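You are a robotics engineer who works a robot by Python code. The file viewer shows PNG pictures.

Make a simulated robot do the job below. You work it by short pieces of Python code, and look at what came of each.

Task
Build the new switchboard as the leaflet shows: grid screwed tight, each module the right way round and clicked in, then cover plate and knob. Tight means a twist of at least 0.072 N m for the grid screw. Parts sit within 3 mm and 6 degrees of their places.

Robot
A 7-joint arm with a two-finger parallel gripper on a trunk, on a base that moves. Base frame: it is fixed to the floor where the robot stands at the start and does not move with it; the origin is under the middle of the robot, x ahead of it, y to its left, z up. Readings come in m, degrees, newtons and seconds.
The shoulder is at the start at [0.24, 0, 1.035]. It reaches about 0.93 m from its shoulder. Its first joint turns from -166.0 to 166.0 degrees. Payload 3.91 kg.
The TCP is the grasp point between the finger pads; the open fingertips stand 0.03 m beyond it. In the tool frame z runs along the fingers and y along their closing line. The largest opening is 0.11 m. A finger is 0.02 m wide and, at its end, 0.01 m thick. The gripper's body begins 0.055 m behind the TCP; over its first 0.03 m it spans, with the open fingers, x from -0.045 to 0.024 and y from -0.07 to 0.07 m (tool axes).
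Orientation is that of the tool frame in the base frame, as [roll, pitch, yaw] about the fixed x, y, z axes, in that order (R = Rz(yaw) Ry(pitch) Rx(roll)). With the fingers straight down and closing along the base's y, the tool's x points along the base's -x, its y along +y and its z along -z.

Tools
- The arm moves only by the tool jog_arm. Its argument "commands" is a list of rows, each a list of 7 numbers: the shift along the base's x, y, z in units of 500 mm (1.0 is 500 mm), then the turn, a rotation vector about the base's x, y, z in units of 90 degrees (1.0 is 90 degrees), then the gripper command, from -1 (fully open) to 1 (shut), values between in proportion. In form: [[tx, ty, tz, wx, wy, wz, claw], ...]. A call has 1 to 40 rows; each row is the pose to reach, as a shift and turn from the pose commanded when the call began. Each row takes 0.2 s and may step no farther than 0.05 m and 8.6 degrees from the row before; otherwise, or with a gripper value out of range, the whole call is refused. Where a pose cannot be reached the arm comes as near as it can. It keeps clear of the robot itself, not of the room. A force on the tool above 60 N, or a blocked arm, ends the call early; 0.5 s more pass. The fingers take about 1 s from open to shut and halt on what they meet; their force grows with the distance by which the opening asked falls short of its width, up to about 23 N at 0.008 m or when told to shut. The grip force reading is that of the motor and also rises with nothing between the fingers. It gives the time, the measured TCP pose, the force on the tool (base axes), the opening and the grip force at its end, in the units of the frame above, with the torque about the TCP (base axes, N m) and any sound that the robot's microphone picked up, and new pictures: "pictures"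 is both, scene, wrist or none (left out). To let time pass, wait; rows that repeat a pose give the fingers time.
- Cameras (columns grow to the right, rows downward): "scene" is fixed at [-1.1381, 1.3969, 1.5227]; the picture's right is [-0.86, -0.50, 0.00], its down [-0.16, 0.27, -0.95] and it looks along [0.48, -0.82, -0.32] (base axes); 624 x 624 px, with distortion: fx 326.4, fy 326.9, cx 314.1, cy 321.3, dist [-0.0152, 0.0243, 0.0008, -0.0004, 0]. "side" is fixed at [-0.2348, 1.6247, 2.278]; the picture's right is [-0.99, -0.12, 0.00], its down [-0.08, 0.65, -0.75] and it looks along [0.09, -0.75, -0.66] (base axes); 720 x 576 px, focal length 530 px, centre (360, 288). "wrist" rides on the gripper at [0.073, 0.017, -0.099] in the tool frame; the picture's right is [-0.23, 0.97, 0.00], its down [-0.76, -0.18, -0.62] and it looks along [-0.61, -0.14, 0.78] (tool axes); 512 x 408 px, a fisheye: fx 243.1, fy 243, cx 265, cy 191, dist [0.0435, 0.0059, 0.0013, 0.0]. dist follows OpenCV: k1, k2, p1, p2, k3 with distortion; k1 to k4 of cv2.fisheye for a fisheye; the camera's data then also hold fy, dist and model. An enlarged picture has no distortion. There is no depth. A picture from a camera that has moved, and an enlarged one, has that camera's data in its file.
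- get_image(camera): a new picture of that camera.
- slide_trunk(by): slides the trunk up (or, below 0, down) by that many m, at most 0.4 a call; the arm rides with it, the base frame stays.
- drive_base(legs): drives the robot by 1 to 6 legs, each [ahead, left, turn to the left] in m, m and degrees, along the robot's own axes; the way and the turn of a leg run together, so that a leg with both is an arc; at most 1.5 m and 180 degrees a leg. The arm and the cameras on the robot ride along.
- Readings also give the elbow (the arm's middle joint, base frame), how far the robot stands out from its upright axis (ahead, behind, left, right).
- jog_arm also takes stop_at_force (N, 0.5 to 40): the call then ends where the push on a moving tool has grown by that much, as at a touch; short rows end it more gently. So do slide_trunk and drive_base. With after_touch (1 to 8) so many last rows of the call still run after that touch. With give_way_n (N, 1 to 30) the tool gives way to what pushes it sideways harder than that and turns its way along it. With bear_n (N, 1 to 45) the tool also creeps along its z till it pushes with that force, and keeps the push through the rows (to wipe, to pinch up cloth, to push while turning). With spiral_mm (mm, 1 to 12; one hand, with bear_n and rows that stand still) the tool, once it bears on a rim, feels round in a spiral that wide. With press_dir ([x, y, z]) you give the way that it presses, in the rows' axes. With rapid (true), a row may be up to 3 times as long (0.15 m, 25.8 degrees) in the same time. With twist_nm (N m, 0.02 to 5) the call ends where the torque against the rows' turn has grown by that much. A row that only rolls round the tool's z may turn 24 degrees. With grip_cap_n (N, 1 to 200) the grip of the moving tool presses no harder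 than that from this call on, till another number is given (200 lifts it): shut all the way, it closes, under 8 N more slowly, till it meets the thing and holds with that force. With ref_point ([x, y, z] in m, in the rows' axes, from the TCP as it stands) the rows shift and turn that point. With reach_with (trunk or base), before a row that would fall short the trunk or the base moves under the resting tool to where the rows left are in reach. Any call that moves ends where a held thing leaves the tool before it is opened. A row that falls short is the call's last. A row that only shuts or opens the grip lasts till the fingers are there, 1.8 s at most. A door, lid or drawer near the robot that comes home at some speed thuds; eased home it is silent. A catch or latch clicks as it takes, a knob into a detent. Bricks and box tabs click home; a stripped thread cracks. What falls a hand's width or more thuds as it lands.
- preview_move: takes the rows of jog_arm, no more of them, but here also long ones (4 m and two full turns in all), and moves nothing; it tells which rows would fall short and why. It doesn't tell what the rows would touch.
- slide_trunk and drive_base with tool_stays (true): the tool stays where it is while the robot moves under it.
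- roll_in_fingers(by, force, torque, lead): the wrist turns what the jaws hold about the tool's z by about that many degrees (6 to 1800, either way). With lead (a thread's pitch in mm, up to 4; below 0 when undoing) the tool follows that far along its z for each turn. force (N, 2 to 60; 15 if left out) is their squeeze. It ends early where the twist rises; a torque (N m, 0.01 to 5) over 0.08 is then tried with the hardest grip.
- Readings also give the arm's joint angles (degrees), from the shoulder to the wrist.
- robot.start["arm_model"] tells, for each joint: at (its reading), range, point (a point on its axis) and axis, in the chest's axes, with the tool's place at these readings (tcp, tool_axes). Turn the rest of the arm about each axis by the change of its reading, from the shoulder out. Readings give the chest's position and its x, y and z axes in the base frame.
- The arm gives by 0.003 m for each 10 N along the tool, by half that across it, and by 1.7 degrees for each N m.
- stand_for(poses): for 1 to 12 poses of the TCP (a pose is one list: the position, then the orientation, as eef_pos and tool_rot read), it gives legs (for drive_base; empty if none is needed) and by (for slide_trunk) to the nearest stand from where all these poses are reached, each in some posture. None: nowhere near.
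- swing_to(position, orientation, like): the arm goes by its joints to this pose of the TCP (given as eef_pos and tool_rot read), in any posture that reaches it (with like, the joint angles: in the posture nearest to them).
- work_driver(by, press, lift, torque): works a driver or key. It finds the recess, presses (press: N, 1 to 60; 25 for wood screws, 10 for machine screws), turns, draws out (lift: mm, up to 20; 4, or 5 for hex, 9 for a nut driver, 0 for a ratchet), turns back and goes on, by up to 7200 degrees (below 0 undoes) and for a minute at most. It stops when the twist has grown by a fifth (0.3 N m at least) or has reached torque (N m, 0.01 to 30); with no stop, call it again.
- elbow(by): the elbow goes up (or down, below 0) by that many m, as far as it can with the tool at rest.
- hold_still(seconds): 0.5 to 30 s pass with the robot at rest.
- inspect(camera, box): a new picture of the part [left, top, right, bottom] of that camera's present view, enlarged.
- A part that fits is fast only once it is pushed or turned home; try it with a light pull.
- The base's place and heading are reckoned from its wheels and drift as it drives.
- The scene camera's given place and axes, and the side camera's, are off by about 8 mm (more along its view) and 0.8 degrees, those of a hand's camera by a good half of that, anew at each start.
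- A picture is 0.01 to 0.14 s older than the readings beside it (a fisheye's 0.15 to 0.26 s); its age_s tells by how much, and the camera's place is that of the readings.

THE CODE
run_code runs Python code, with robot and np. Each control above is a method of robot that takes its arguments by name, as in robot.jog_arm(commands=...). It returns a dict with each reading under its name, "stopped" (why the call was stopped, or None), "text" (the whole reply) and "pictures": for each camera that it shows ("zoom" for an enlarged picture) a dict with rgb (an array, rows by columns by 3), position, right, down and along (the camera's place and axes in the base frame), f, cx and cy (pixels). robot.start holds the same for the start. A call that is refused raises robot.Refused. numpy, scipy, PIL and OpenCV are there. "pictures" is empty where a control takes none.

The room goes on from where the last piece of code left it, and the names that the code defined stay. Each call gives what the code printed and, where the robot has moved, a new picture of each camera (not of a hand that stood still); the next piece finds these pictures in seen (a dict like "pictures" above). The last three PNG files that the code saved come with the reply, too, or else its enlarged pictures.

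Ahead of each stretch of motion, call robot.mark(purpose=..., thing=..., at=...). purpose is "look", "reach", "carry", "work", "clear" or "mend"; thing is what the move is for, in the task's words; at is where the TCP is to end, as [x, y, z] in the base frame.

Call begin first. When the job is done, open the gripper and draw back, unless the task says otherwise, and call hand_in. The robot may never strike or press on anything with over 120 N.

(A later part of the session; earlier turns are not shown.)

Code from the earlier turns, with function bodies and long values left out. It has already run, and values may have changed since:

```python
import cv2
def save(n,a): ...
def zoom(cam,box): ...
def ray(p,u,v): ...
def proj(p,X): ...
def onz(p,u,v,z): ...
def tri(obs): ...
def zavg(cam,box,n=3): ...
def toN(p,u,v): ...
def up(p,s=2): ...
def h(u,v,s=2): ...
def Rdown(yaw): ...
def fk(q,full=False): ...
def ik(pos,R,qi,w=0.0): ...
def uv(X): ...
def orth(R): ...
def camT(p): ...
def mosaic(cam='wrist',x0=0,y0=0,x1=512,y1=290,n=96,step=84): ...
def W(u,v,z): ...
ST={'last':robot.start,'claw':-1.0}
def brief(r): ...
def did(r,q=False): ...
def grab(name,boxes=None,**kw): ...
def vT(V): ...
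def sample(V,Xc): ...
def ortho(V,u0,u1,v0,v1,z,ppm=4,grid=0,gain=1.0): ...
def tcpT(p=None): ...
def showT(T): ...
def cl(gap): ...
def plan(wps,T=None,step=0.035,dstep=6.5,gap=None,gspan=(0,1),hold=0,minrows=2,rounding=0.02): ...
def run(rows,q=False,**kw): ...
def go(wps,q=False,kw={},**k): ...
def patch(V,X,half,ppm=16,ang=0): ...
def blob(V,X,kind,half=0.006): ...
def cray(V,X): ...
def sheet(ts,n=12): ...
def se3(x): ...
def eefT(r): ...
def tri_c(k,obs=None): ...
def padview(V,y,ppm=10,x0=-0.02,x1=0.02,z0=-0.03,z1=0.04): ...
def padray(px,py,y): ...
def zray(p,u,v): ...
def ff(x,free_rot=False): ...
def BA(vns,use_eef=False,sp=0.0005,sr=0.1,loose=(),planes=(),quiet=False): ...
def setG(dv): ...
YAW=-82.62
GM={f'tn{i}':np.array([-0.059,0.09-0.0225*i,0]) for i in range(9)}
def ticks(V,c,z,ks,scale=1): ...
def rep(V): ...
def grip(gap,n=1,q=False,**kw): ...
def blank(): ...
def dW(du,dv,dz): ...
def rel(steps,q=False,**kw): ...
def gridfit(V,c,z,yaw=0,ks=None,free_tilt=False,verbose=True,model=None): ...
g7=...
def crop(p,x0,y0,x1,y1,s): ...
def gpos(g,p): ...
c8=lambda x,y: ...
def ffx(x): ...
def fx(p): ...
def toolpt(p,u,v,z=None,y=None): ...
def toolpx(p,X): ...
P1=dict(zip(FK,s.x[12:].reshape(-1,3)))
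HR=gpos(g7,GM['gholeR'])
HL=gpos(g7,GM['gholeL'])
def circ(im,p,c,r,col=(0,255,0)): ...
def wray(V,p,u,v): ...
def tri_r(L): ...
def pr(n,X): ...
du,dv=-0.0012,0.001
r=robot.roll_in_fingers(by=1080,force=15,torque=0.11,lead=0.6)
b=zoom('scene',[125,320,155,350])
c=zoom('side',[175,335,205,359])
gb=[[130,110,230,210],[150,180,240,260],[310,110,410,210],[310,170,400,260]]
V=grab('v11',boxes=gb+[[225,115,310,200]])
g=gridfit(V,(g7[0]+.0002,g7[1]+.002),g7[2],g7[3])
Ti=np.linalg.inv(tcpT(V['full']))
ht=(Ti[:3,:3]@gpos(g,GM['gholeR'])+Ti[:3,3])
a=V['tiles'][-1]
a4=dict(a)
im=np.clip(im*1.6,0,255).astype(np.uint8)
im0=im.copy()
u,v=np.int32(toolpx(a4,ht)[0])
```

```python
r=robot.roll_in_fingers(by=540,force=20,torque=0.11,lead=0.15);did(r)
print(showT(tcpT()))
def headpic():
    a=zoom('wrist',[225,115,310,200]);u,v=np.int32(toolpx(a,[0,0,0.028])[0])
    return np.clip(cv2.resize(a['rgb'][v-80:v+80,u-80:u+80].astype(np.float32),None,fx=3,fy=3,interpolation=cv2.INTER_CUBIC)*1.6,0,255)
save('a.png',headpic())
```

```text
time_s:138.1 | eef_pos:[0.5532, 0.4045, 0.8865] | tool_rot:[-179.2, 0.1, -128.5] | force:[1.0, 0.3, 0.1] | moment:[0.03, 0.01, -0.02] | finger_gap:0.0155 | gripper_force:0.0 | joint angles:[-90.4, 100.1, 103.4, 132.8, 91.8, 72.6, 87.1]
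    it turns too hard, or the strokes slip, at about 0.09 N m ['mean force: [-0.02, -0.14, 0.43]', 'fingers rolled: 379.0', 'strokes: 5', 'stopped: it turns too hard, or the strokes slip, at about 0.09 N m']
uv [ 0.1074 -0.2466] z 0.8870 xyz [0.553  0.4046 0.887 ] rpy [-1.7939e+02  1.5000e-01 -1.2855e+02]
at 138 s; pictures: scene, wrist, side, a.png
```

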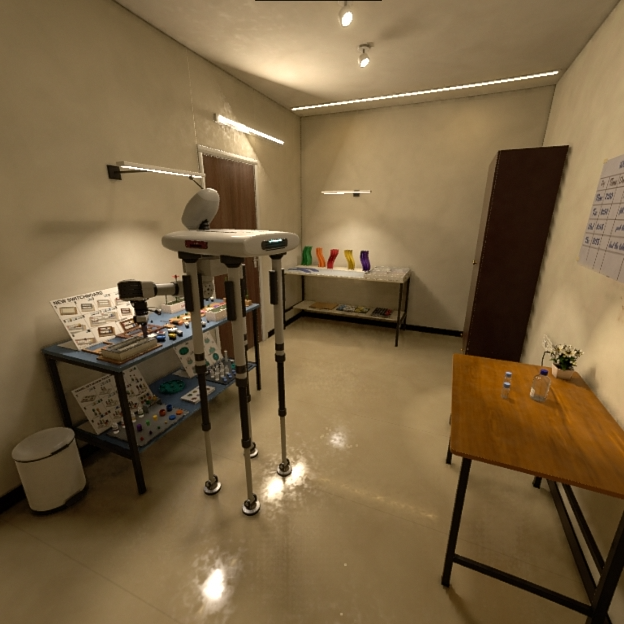

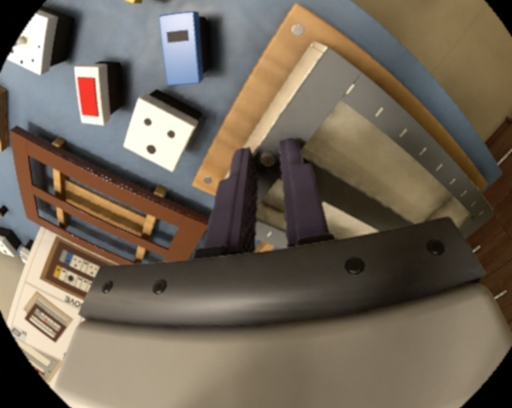

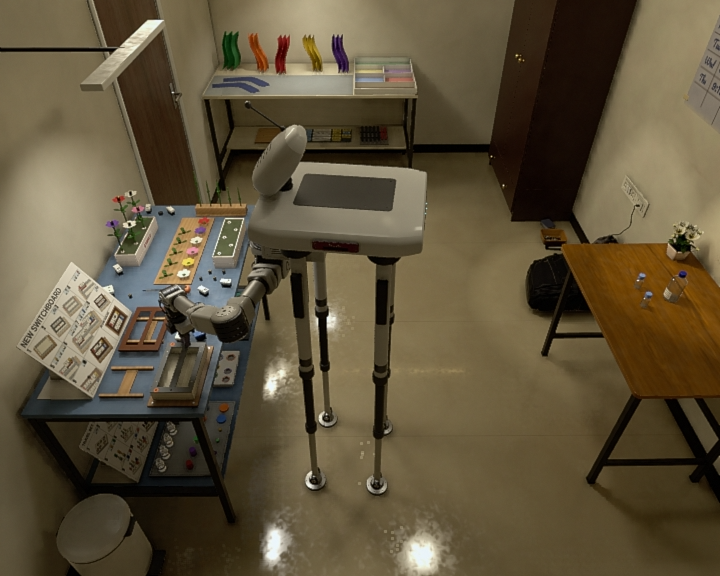

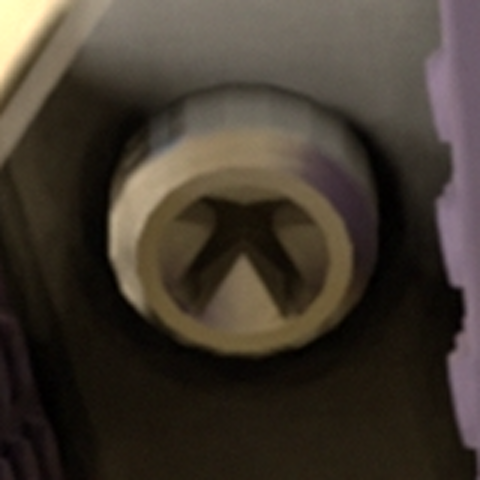

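```python
ST['claw']=cl(0.0155)
m0=[]
r=rel([(0,0,-0.0007,0,0.0155),(0,0,-0.0007,0,0.0),(0,0,-0.0007,0,0.0),(0,0,-0.0007,0,0.0)]);m0.append(r['moment'][2])
r=rel([(0,0,0,-2.5*i) for i in range(1,13)],twist_nm=0.08)
ms=[r['moment'][2]]
print(m0,ms)
save('a.png',headpic())
```

```text
time_s:139.3 | eef_pos:[0.5546, 0.404, 0.8859] | tool_rot:[-179.2, 0.1, -128.5] | force:[-0.3, 0.0, 0.6] | moment:[-0.02, 0.02, -0.04] | finger_gap:0.008 | gripper_force:22.8 | joint angles:[-90.4, 100.0, 103.5, 132.8, 91.9, 72.5, 87.1]
    None ['mean force: [0.01, -0.13, 0.98]', "joints allow a turn about the tool's z of: [80.0, -260.0]"]
   cam-TCP uv [ 0.1081 -0.2463] z 0.8855 xyz [0.5537 0.405  0.8855] rpy [-1.7931e+02  1.0000e-01 -1.2859e+02]
time_s:142.5 | eef_pos:[0.5547, 0.4043, 0.8859] | tool_rot:[-179.3, 0.2, -158.5] | force:[-0.1, 0.4, -0.1] | moment:[0.03, 0.01, 0.06] | finger_gap:0.008 | gripper_force:23.1 | joint angles:[-90.2, 100.6, 103.8, 132.5, 91.2, 72.0, 117.5]
    None ["joints allow a turn about the tool's z of: [50.0, -290.0]"]
   cam-TCP uv [ 0.1092 -0.2468] z 0.8857 xyz [0.5548 0.4046 0.8857] rpy [-1.7930e+02  1.0000e-01 -1.5861e+02]
[-0.04] [0.06]
at 142 s; pictures: scene, wrist, side, a.png
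```

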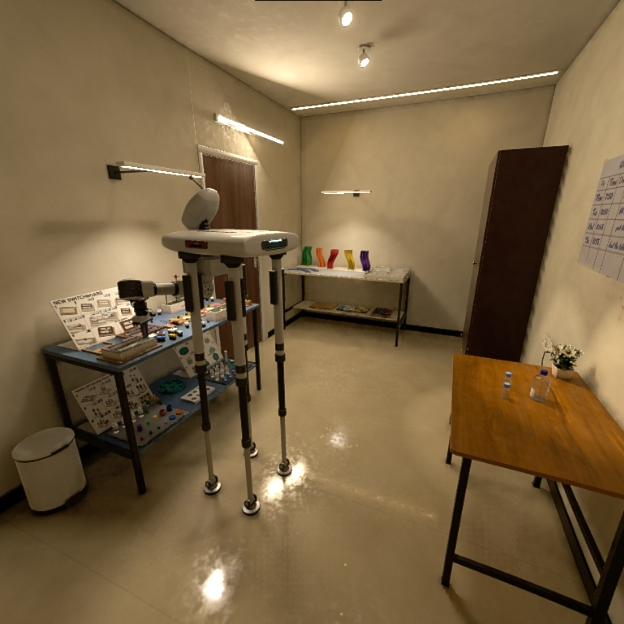

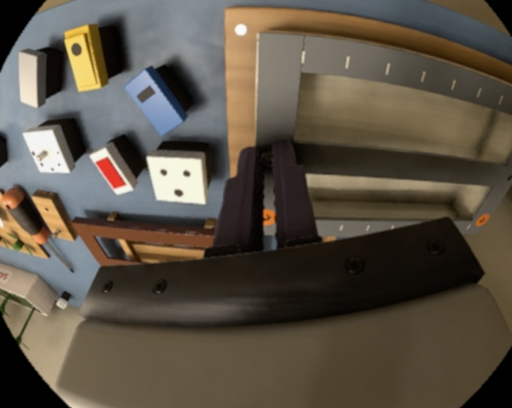

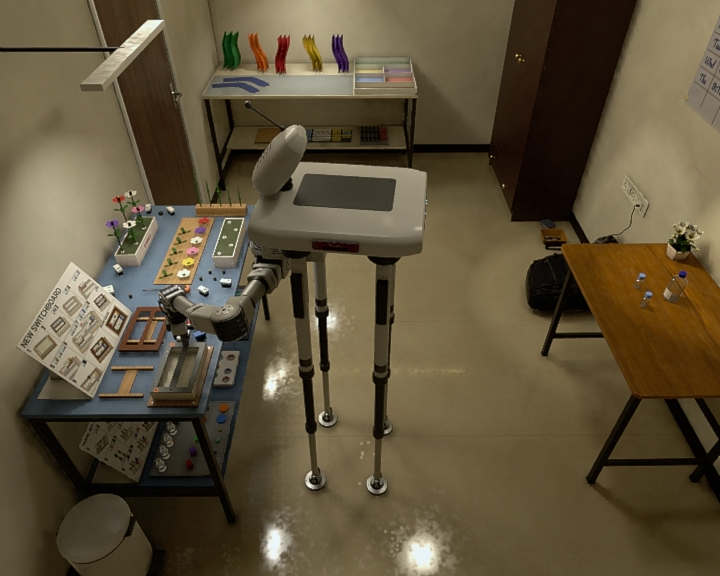

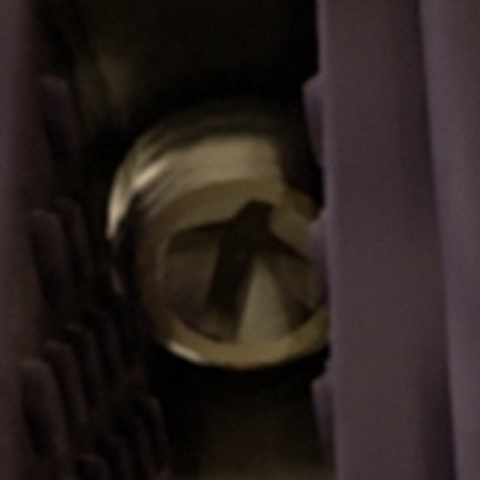

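```python
ms=[]
for i in range(10):
    r=robot.hold_still(seconds=0.5);ms.append(r['moment'])
ms=np.array(ms);print(ms[:,2],ms.mean(0).round(3),ms.std(0).round(3));did(r)
```

```text
[ 0.02  0.01 -0.02 -0.01  0.    0.01  0.   -0.03  0.   -0.03] [ 0.01  -0.007 -0.005] [0.012 0.02  0.016]
time_s:147.6 | eef_pos:[0.5547, 0.4043, 0.8859] | tool_rot:[-179.3, 0.1, -158.5] | force:[0.2, 0.2, 0.9] | moment:[0.0, -0.02, -0.03] | finger_gap:0.008 | gripper_force:23.2 | joint angles:[-90.2, 100.6, 103.8, 132.5, 91.2, 72.0, 117.5]
    None ['mean force: [0.16, 0.1, 0.31]']
at 148 s; pictures: scene, wrist, side
```

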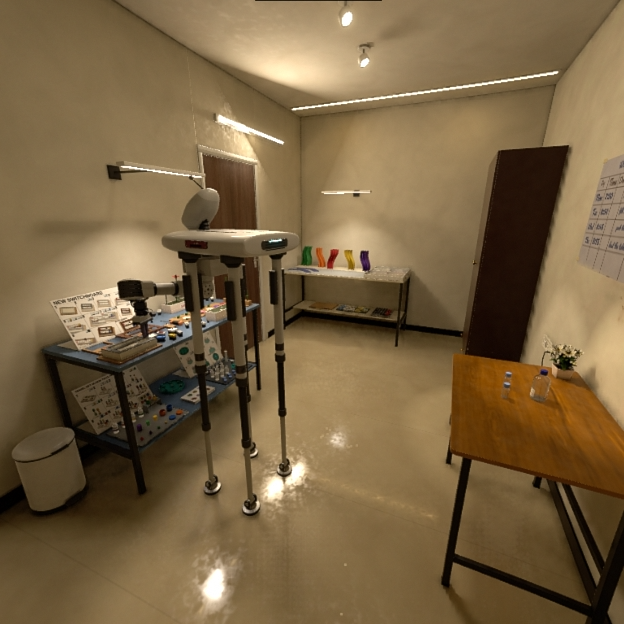

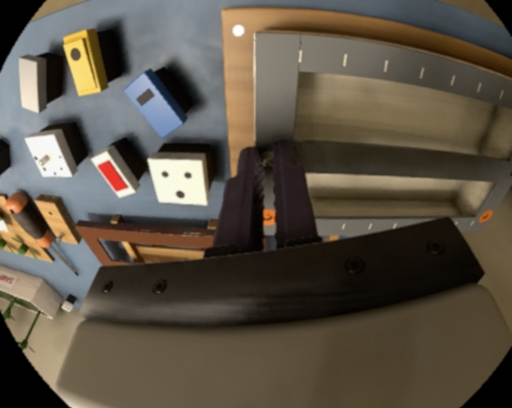

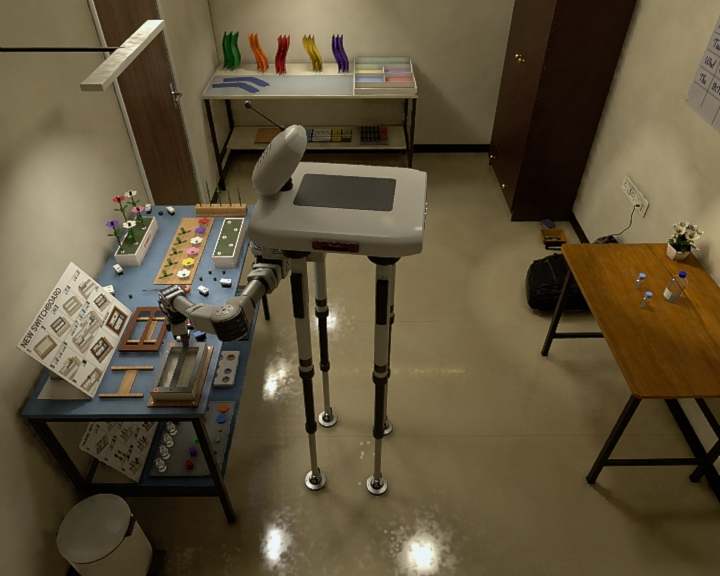

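```python
p0=headpic()
r=rel([(0,0,0,-a_) for a_ in (4,12,22,33,44)],twist_nm=0.085)
save('a.png',np.hstack([p0,headpic()]))
```

```text
time_s:149.8 | eef_pos:[0.5541, 0.404, 0.8864] | tool_rot:[-179.5, 0.1, 157.5] | force:[2.3, 2.3, 0.0] | moment:[0.08, -0.02, -0.02] | finger_gap:0.0081 | gripper_force:23.0 | joint angles:[-89.8, 100.4, 104.1, 132.2, 91.2, 72.4, 161.4]
    None ["joints allow a turn about the tool's z of: [10.0, -330.0]"]
   cam-TCP uv [ 0.1098 -0.2465] z 0.8857 xyz [0.5554 0.405  0.8857] rpy [-1.7955e+02  1.5000e-01  1.5736e+02]
at 150 s; pictures: scene, wrist, side, a.png
```

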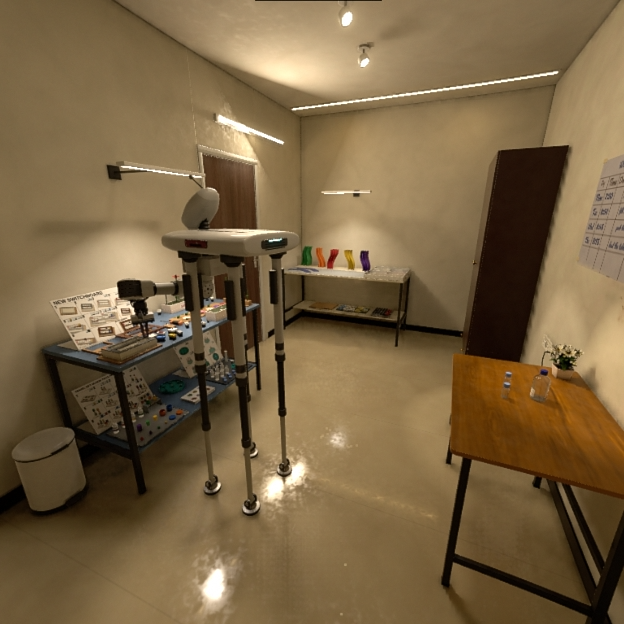

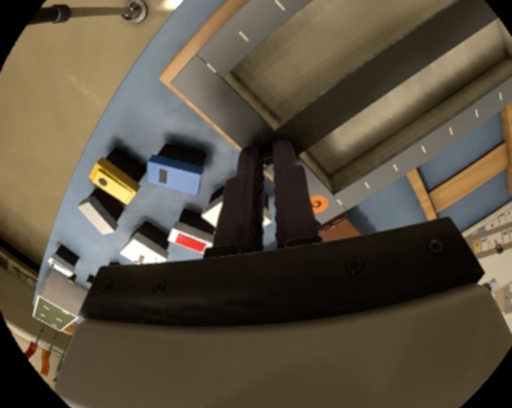

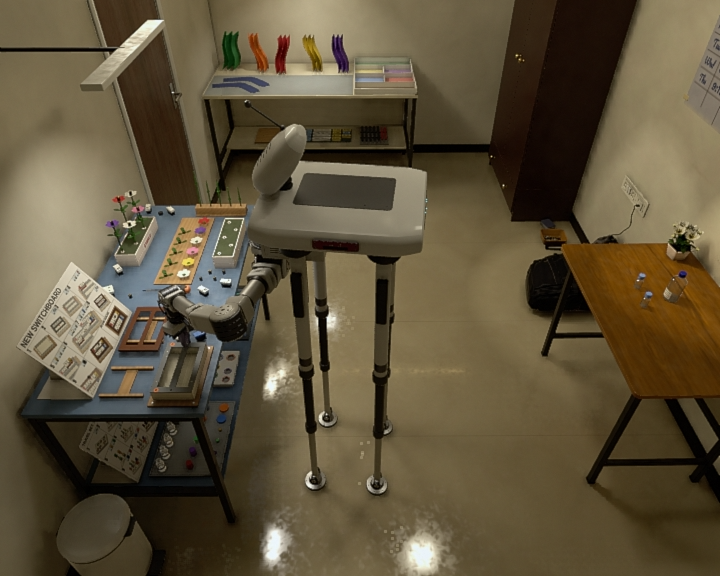

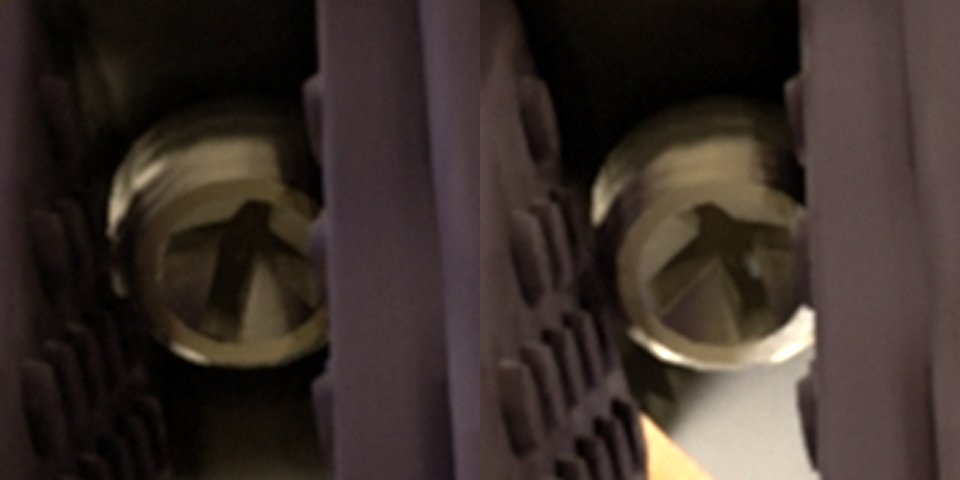

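```python
robot.mark(purpose='clear',thing='grid screw',at=[HR[0],HR[1],0.92])
grip(0.02,q=True)
S1=P1['scr1']
robot.mark(purpose='reach',thing='second grid screw',at=[S1[0],S1[1],0.851])
p=tcpT()[:3,3]
r=go([(p+[0,0,0.035],Rdown(168)),(np.r_[S1[:2],0.905],Rdown(YAW)),(np.r_[S1[:2],0.868],None)],step=0.03,dstep=7.5,hold=2,rounding=0.02)
a=zoom('wrist',[222,95,307,180]);im=a['rgb'].copy()
Ti=np.linalg.inv(tcpT());st=Ti[:3,:3]@S1+Ti[:3,3];print(st*1000);circ(im,a,st,.0037);save('a.png',im)
```

```text
time_s:155.1 | eef_pos:[0.733, 0.138, 0.8702] | tool_rot:[-179.5, 0.1, -82.5] | force:[-0.1, 0.2, 0.7] | moment:[0.01, 0.01, -0.01] | finger_gap:0.0198 | gripper_force:0.1 | joint angles:[-35.3, 97.7, 106.7, 101.3, 85.9, 72.3, 18.3]
    None ['mean force: [0.63, -0.22, -0.02]', "joints allow a turn about the tool's z of: [150.0, -190.0]"]
   cam-TCP uv [ 0.2505 -0.5357] z 0.8699 xyz [0.7326 0.1367 0.8699] rpy [-1.7967e+02  1.3000e-01 -8.2500e+01]  miss mm [-0.89 -2.82  1.85]
[-2.57723527 -0.99425403 44.80004548]
at 155 s; pictures: scene, wrist, side, a.png
```

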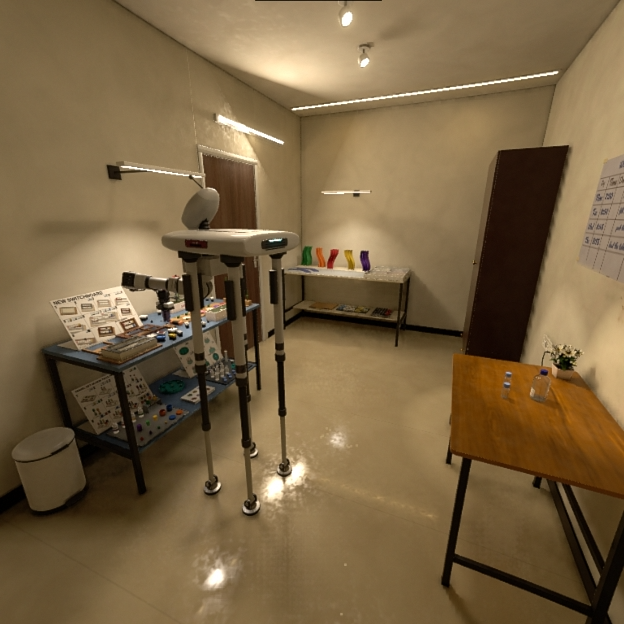

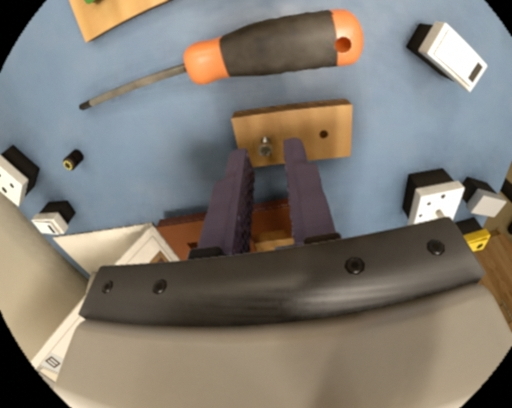

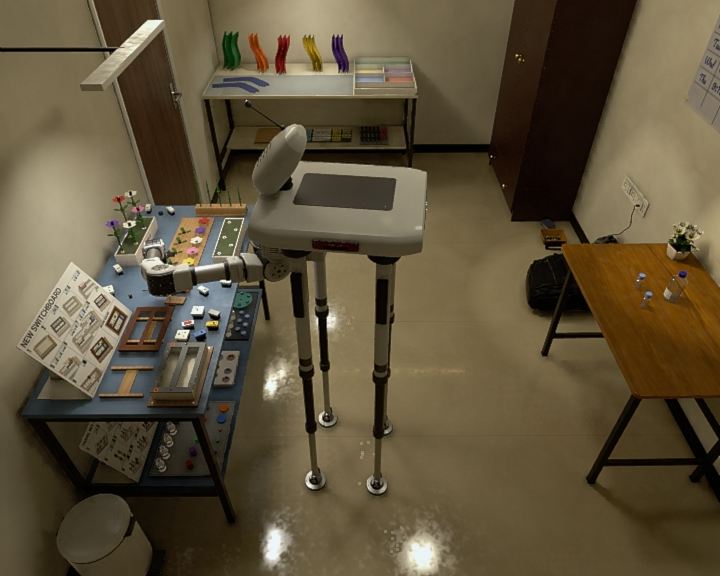

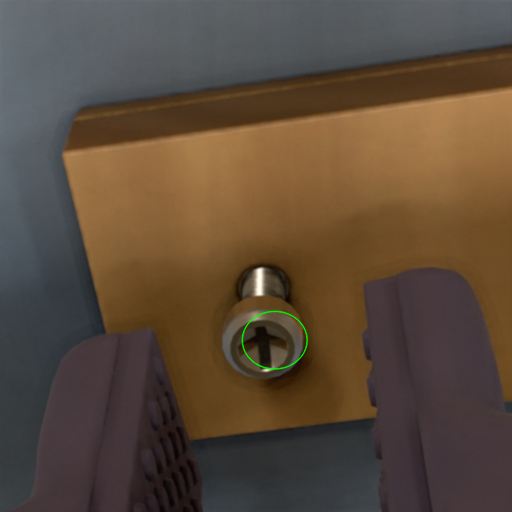

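```python
print(toolpt(a,263,347,z=0.0448)*1000)
du,dv=0.0019,0.0031
r=rel([(du*.5,dv*.5,-0.004),(du,dv,-0.011),(du,dv,-0.0165),(du,dv,-0.0185),(du,dv,-0.0185,0,0.0)])
robot.mark(purpose='carry',thing='second grid screw',at=[HL[0],HL[1],0.888])
p=tcpT()[:3,3]
r=go([(p+[0,0,0.03],None),(p+[0,0,0.07],None),(np.r_[HL[:2],0.928],Rdown(YAW)),(np.r_[HL[:2],0.911],None)],step=0.035,hold=2,rounding=0.02)
V=grab('v12',boxes=[[222,85,307,170],[130,0,250,120],[300,0,420,120],[130,90,230,190],[310,90,410,190]])
g=gridfit(V,g7[:2],g7[2],g7[3])
a=V['tiles'][0];im=a['rgb'].copy();circ(im,a,(0,0,.048),.0023)
def zat(cam,X,n):
    u,v=proj(fx(robot.start['pictures'][cam]),X)[0];m=n*(0.8 if cam=='side' else 1)
    return zoom(cam,[int(u-n/2),int(v-m/2),int(u+n/2),int(v+m/2)])
b=zat('scene',HL,30);c=zat('side',HL,30)
def mid(p,n=512): H_,W_=p['rgb'].shape[:2];return p['rgb'][(H_-n)//2:(H_+n)//2,(W_-n)//2:(W_+n)//2]
save('a.png',np.hstack([im,mid(b),mid(c)]))
```

```text
[-3.14856222 -2.44752462 44.8       ]
time_s:156.9 | eef_pos:[0.734, 0.1416, 0.8503] | tool_rot:[-179.7, 0.3, -82.6] | force:[-0.1, 0.5, 0.0] | moment:[0.02, 0.0, 0.01] | finger_gap:0.0082 | gripper_force:23.4 | joint angles:[-35.1, 96.3, 108.3, 100.6, 87.4, 71.1, 18.7]
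    None ["joints allow a turn about the tool's z of: [150.0, -190.0]"]
   cam-TCP uv [ 0.2513 -0.5306] z 0.8488 xyz [0.7327 0.1418 0.8488] rpy [-179.61    0.22  -82.65]
time_s:161.5 | eef_pos:[0.5294, 0.6088, 0.913] | tool_rot:[-179.9, 0.0, -82.5] | force:[1.0, 0.0, 0.2] | moment:[0.0, -0.04, 0.03] | finger_gap:0.0081 | gripper_force:22.9 | joint angles:[-104.5, 103.8, 103.6, 111.9, 81.7, 72.4, 78.3]
    None ['mean force: [0.03, -0.12, -0.49]', "joints allow a turn about the tool's z of: [90.0, -150.0]"]
   cam-TCP uv [ 0.1104 -0.0412] z 0.9112 xyz [0.5291 0.6087 0.9112] rpy [ 1.7999e+02 -1.0000e-02 -8.2700e+01]  miss mm [ 1.28 -0.51  0.18]
grid [ 108.52 -142.94  854.8 ] yaw -0.389 tilt  n 10 rms 0.81
at 162 s; pictures: scene, wrist, side, a.png
```

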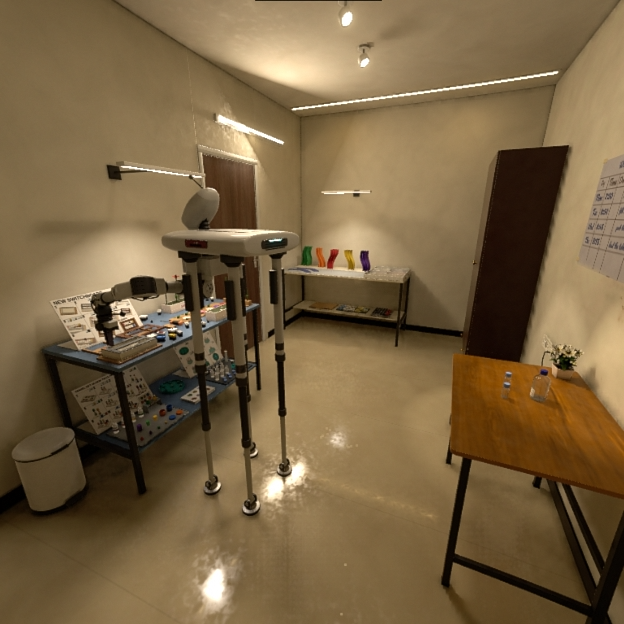

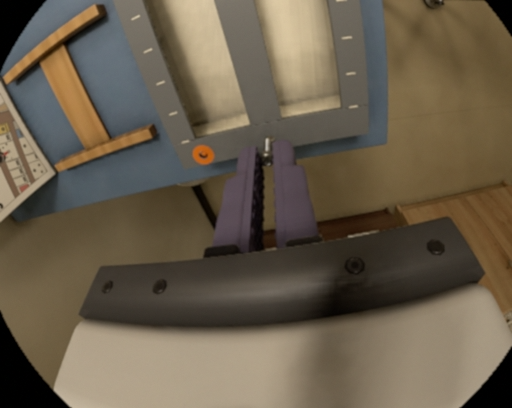

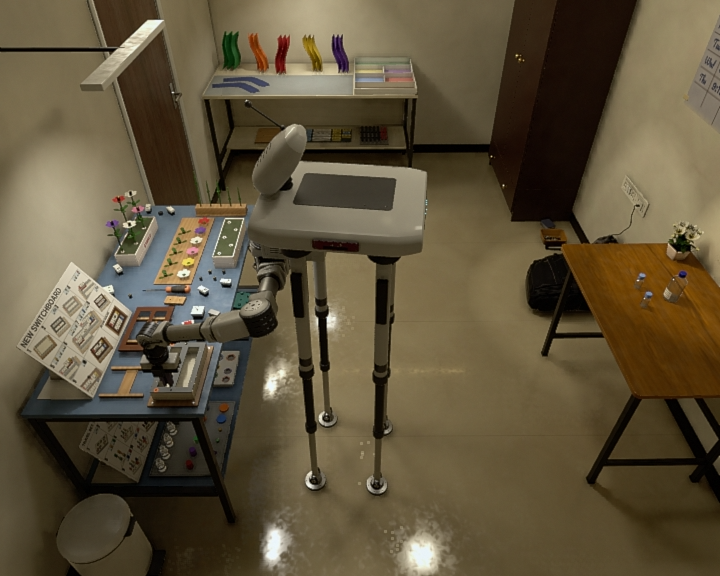

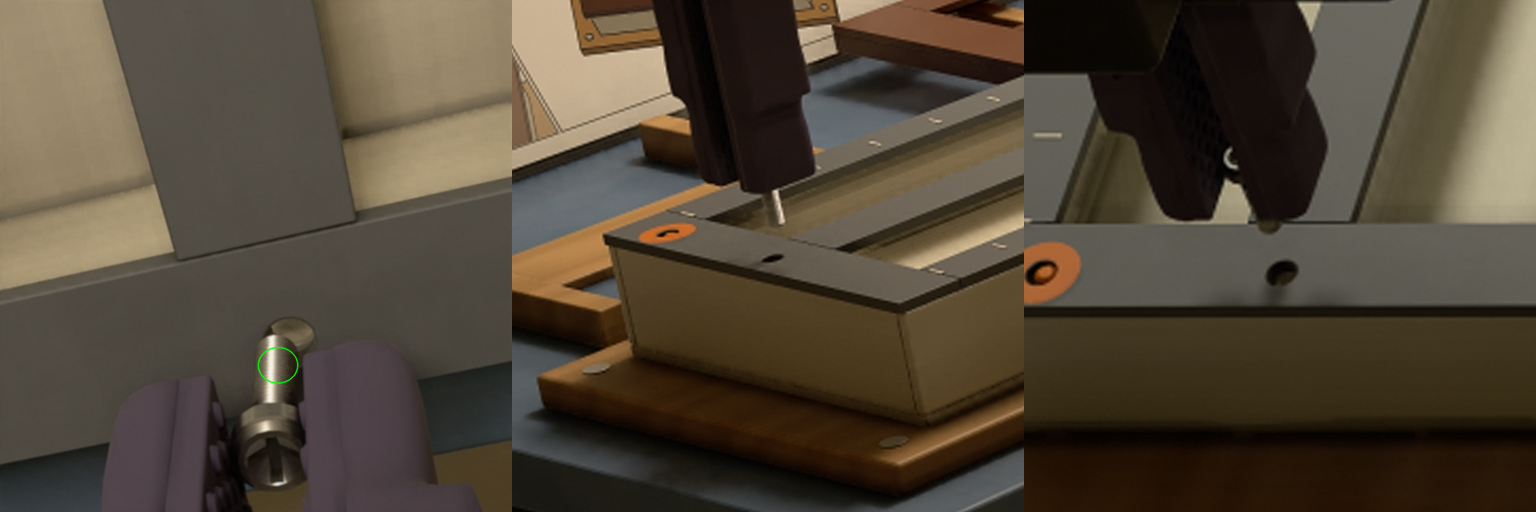

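```python
def unmid(p,u,v,n=512): H_,W_=p['rgb'].shape[:2];return u+(W_-n)//2,v+(H_-n)//2
o,d=wray(V,a,292,335);Hh=o+d*(g[2]-o[2])/d[2];pr('hole wrist',Hh);pr('hole model',gpos(g,GM['gholeL']))
Hh=gpos(g,GM['gholeL'])
ob=proj(fx(b),Hh)[0]-unmid(b,260,258);oc=proj(fx(c),Hh)[0]-unmid(c,258,273);print(ob,oc)
Ti=np.linalg.inv(tcpT(V['full']))
X,e=tri_r([ray(fx(b),*(unmid(b,268,222)+ob)),ray(fx(c),*(unmid(c,246,227)+oc)),wray(V,a,278,348)]);pr('tip',X);print(e,(Ti[:3,:3]@X+Ti[:3,3])*1000)
X2,e=tri_r([ray(fx(c),*(unmid(c,213,158)+oc)),wray(V,a,273,462)]);pr('head',X2);print(e,(Ti[:3,:3]@X2+Ti[:3,3])*1000)
V['tiles'].append(zoom('wrist',[160,112,245,197]))
save('a.png',np.hstack([ortho(V,0.095,0.175,-0.06,-0.025,g[2],10,0.005,1.3),np.pad(crop(a,210,300,340,500,4),((0,0),(0,0),(0,0)))[:800]]))
```

```text
hole wrist [108.72 -40.49] 854.8
hole model [109.22 -39.19] 854.8
[-1.73525607  1.22279664] [-2.44106039  1.63939225]
tip [109.98 -44.08] 864.97
[0.64, 0.84, 0.35] [ 2.86857607  0.39508817 46.20344479]
head [111.04 -43.13] 888.07
[0.62, 0.62] [ 1.91515794 -0.66164322 23.10468062]
at 162 s; pictures: a.png
```

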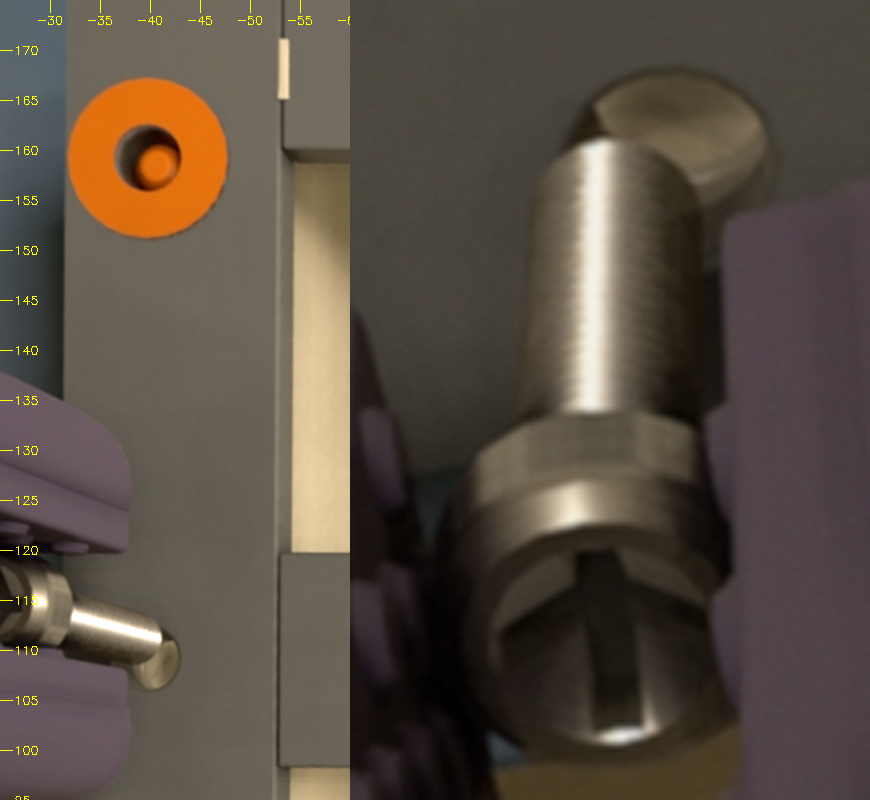

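```python
du,dv=-0.0012,0.0040
r=rel([(du*.5,dv*.5,-0.003),(du,dv,-0.006),(du,dv,-0.008)]+[(du,dv,-0.008-0.0015*i) for i in range(1,5)]+[(du,dv-0.00012*i,-0.014-0.0015*i) for i in range(1,9)]+[(du,dv-0.001,-0.026)]*2,stop_at_force=3)
V=grab('v13',boxes=[[222,105,307,190],[130,0,250,120],[300,0,420,120],[130,100,230,200],[310,100,410,200]])
g=gridfit(V,(.1085,-.143),g7[2],-0.35)
Ti=np.linalg.inv(tcpT(V['full']));ht=(Ti[:3,:3]@gpos(g,GM['gholeL'])+Ti[:3,3]);print('hole in tool',ht*1000)
a=V['tiles'][0];b=zat('scene',HL,30);c=zat('side',HL,30)
save('a.png',np.hstack([a['rgb'],mid(b),mid(c)]))
```

```text
time_s:165.1 | eef_pos:[0.5281, 0.6122, 0.8874] | tool_rot:[180.0, 0.0, -82.4] | force:[-0.9, 0.3, 0.0] | moment:[0.0, -0.01, 0.01] | finger_gap:0.008 | gripper_force:23.4 | joint angles:[-104.1, 101.2, 105.8, 111.1, 84.9, 71.4, 78.1]
    None ["joints allow a turn about the tool's z of: [90.0, -220.0]"]
   cam-TCP uv [ 0.1092 -0.0373] z 0.8860 xyz [0.5274 0.6124 0.886 ] rpy [-1.7995e+02  5.0000e-02 -8.2620e+01]
grid [ 108.8  -142.99  854.91] yaw -0.316 tilt  n 10 rms 1.13
hole in tool [ 1.97615447 -0.17149845 31.05875616]
at 165 s; pictures: scene, wrist, side, a.png
```

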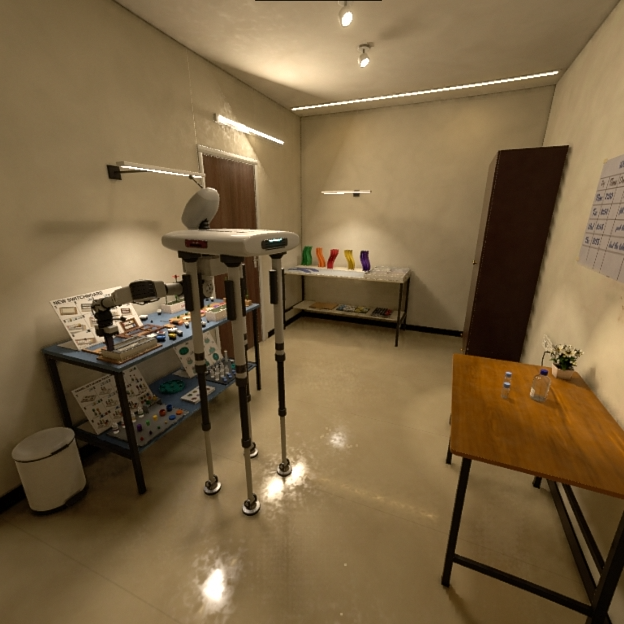

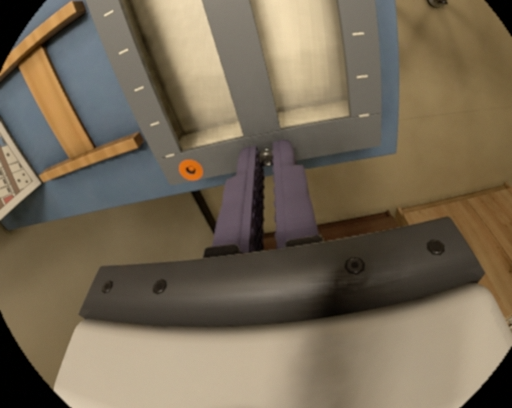

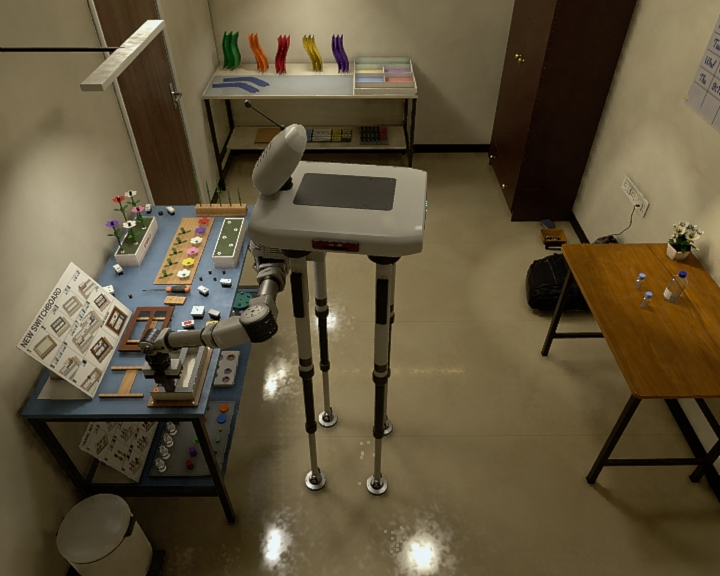

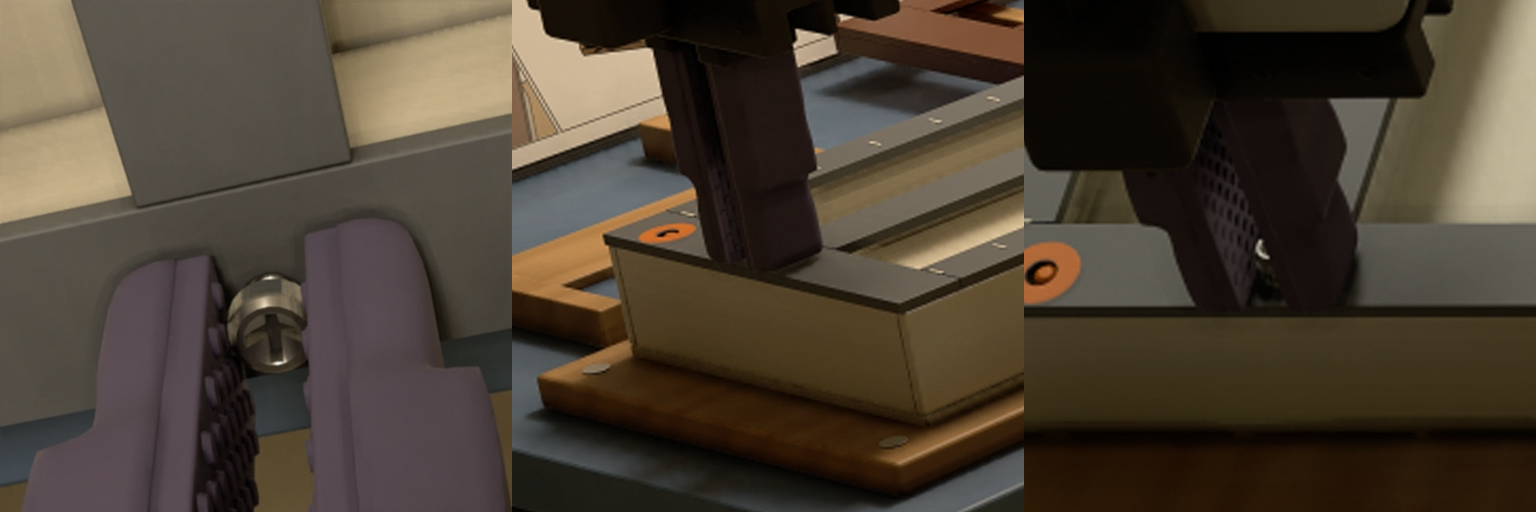

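```python
robot.mark(purpose='work',thing='second grid screw',at=[HL[0],HL[1],0.886])
r=rel([(0,0,0,0,0.016),(0,-0.0012,0.0003,0,0.016),(0,-0.0023,0.0005,0,0.016),(0,-0.0023,0.0005,0,0.016)])
p0=headpic()
r=robot.roll_in_fingers(by=1080,force=22,torque=0.06,lead=0.3);did(r);ST['claw']=cl(r['finger_gap'])
print(showT(tcpT()))
b=zat('scene',HL,30);c=zat('side',HL,30)
save('a.png',np.hstack([p0,headpic(),mid(c,480)]))
```

```text
time_s:166.5 | eef_pos:[0.5295, 0.6092, 0.8874] | tool_rot:[180.0, 0.0, -82.5] | force:[-0.7, -0.5, -0.5] | moment:[-0.01, 0.0, 0.03] | finger_gap:0.0159 | gripper_force:0.1 | joint angles:[-104.1, 101.3, 105.8, 111.5, 85.0, 71.3, 77.7]
    None ["joints allow a turn about the tool's z of: [90.0, -220.0]"]
   cam-TCP uv [ 0.1082 -0.0396] z 0.8855 xyz [0.5267 0.61   0.8855] rpy [ 1.7998e+02  1.1000e-01 -8.2580e+01]
time_s:233.3 | eef_pos:[0.5292, 0.6091, 0.8859] | tool_rot:[179.6, -0.7, -152.9] | force:[0.1, 0.7, 0.0] | moment:[0.0, -0.02, -0.01] | finger_gap:0.015 | gripper_force:0.0 | joint angles:[-105.1, 95.3, 101.7, 111.0, 89.2, 77.9, 147.7]
    None ['mean force: [0.14, -0.21, -0.04]', 'fingers rolled: 970.0', 'strokes: 8']
uv [ 0.1099 -0.0386] z 0.8856 xyz [0.5283 0.6112 0.8856] rpy [ 179.57   -0.58 -152.96]
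at 233 s; pictures: scene, wrist, side, a.png
```

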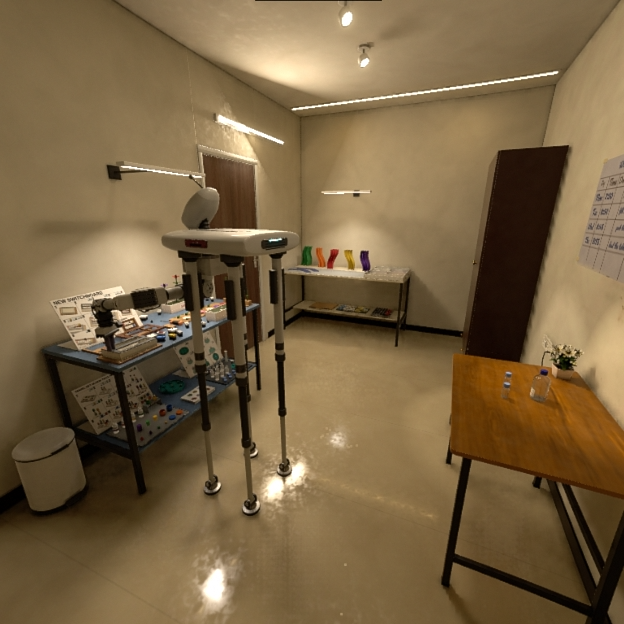

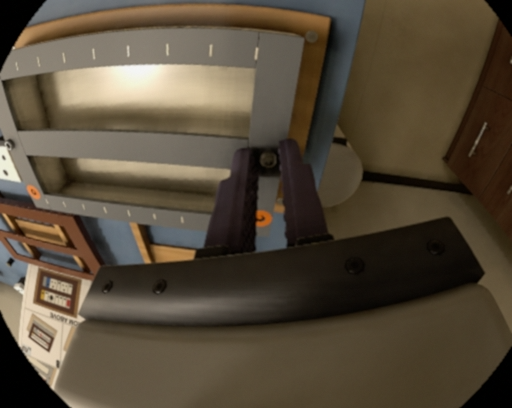

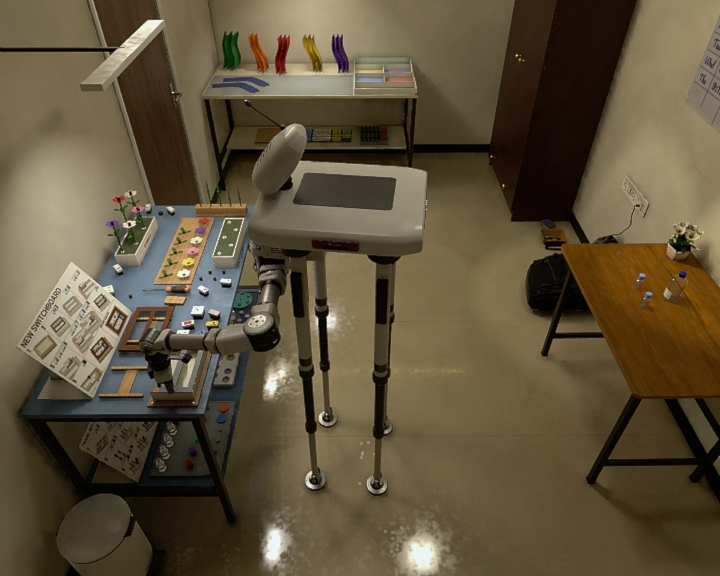

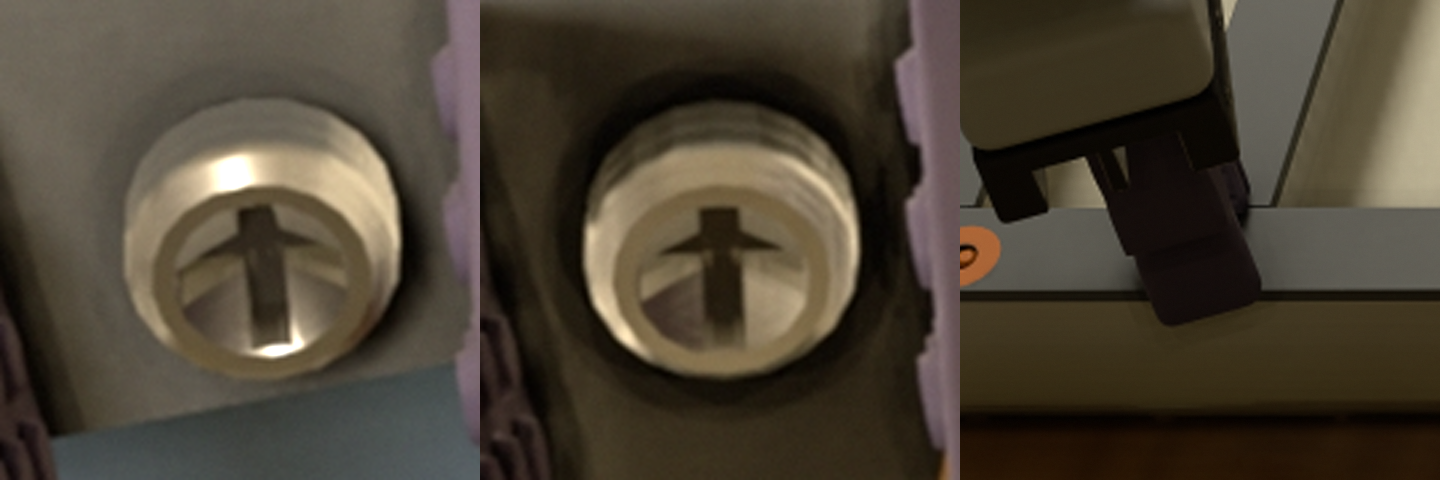

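```python
V=grab('v14',boxes=[[225,115,310,200],[180,0,300,110],[100,10,200,110],[30,20,130,110],[140,170,230,250],[60,160,160,250],[220,170,310,255]])
g=gridfit(V,(.1088,-.143),g7[2],-0.3);gf=gridfit(V,(.1088,-.143),g7[2],-0.3,free_tilt=True)
Ti=np.linalg.inv(tcpT(V['full']));ht=(Ti[:3,:3]@gpos(g,GM['gholeL']+[0,-.0004,0])+Ti[:3,3]);print('hole in tool',ht*1000)
a=V['tiles'][0];im=np.clip(cv2.resize(a['rgb'].astype(np.float32),None,fx=4,fy=4,interpolation=cv2.INTER_CUBIC)*1.3,0,255).astype(np.uint8)
a4=dict(a);a4.update(f=a['f']*4,cx=a['cx']*4+1.5,cy=a['cy']*4+1.5)
circ(im,a4,ht,.0045,(255,0,0));circ(im,a4,ht-[0,0,.0045],.0037)
u,v=np.int32(toolpx(a4,ht)[0]);save('a.png',im[v-250:v+350,u-300:u+300])
print(ST['last']['text'][-200:])
```

```text
grid [ 109.32 -141.45  855.65] yaw -0.332 tilt  n 15 rms 0.42
grid [ 109.32 -141.45  855.64] yaw -0.338 tilt [-0.025  0.031] n 15 rms 0.3
hole in tool [-0.51359795  0.24621834 29.98409453]
0013, 0.2469, 0.4]
stands out: [0.579, 0.34, 0.428, 0.34]
chest position: [0.1404, 0.251, 1.145]
chest axes: [[1.0, 0.0023, 0.0], [-0.0023, 1.0, 0.0], [0.0, 0.0, 1.0]]
fingers rolled: 970.0
strokes: 8
at 233 s; pictures: a.png
```

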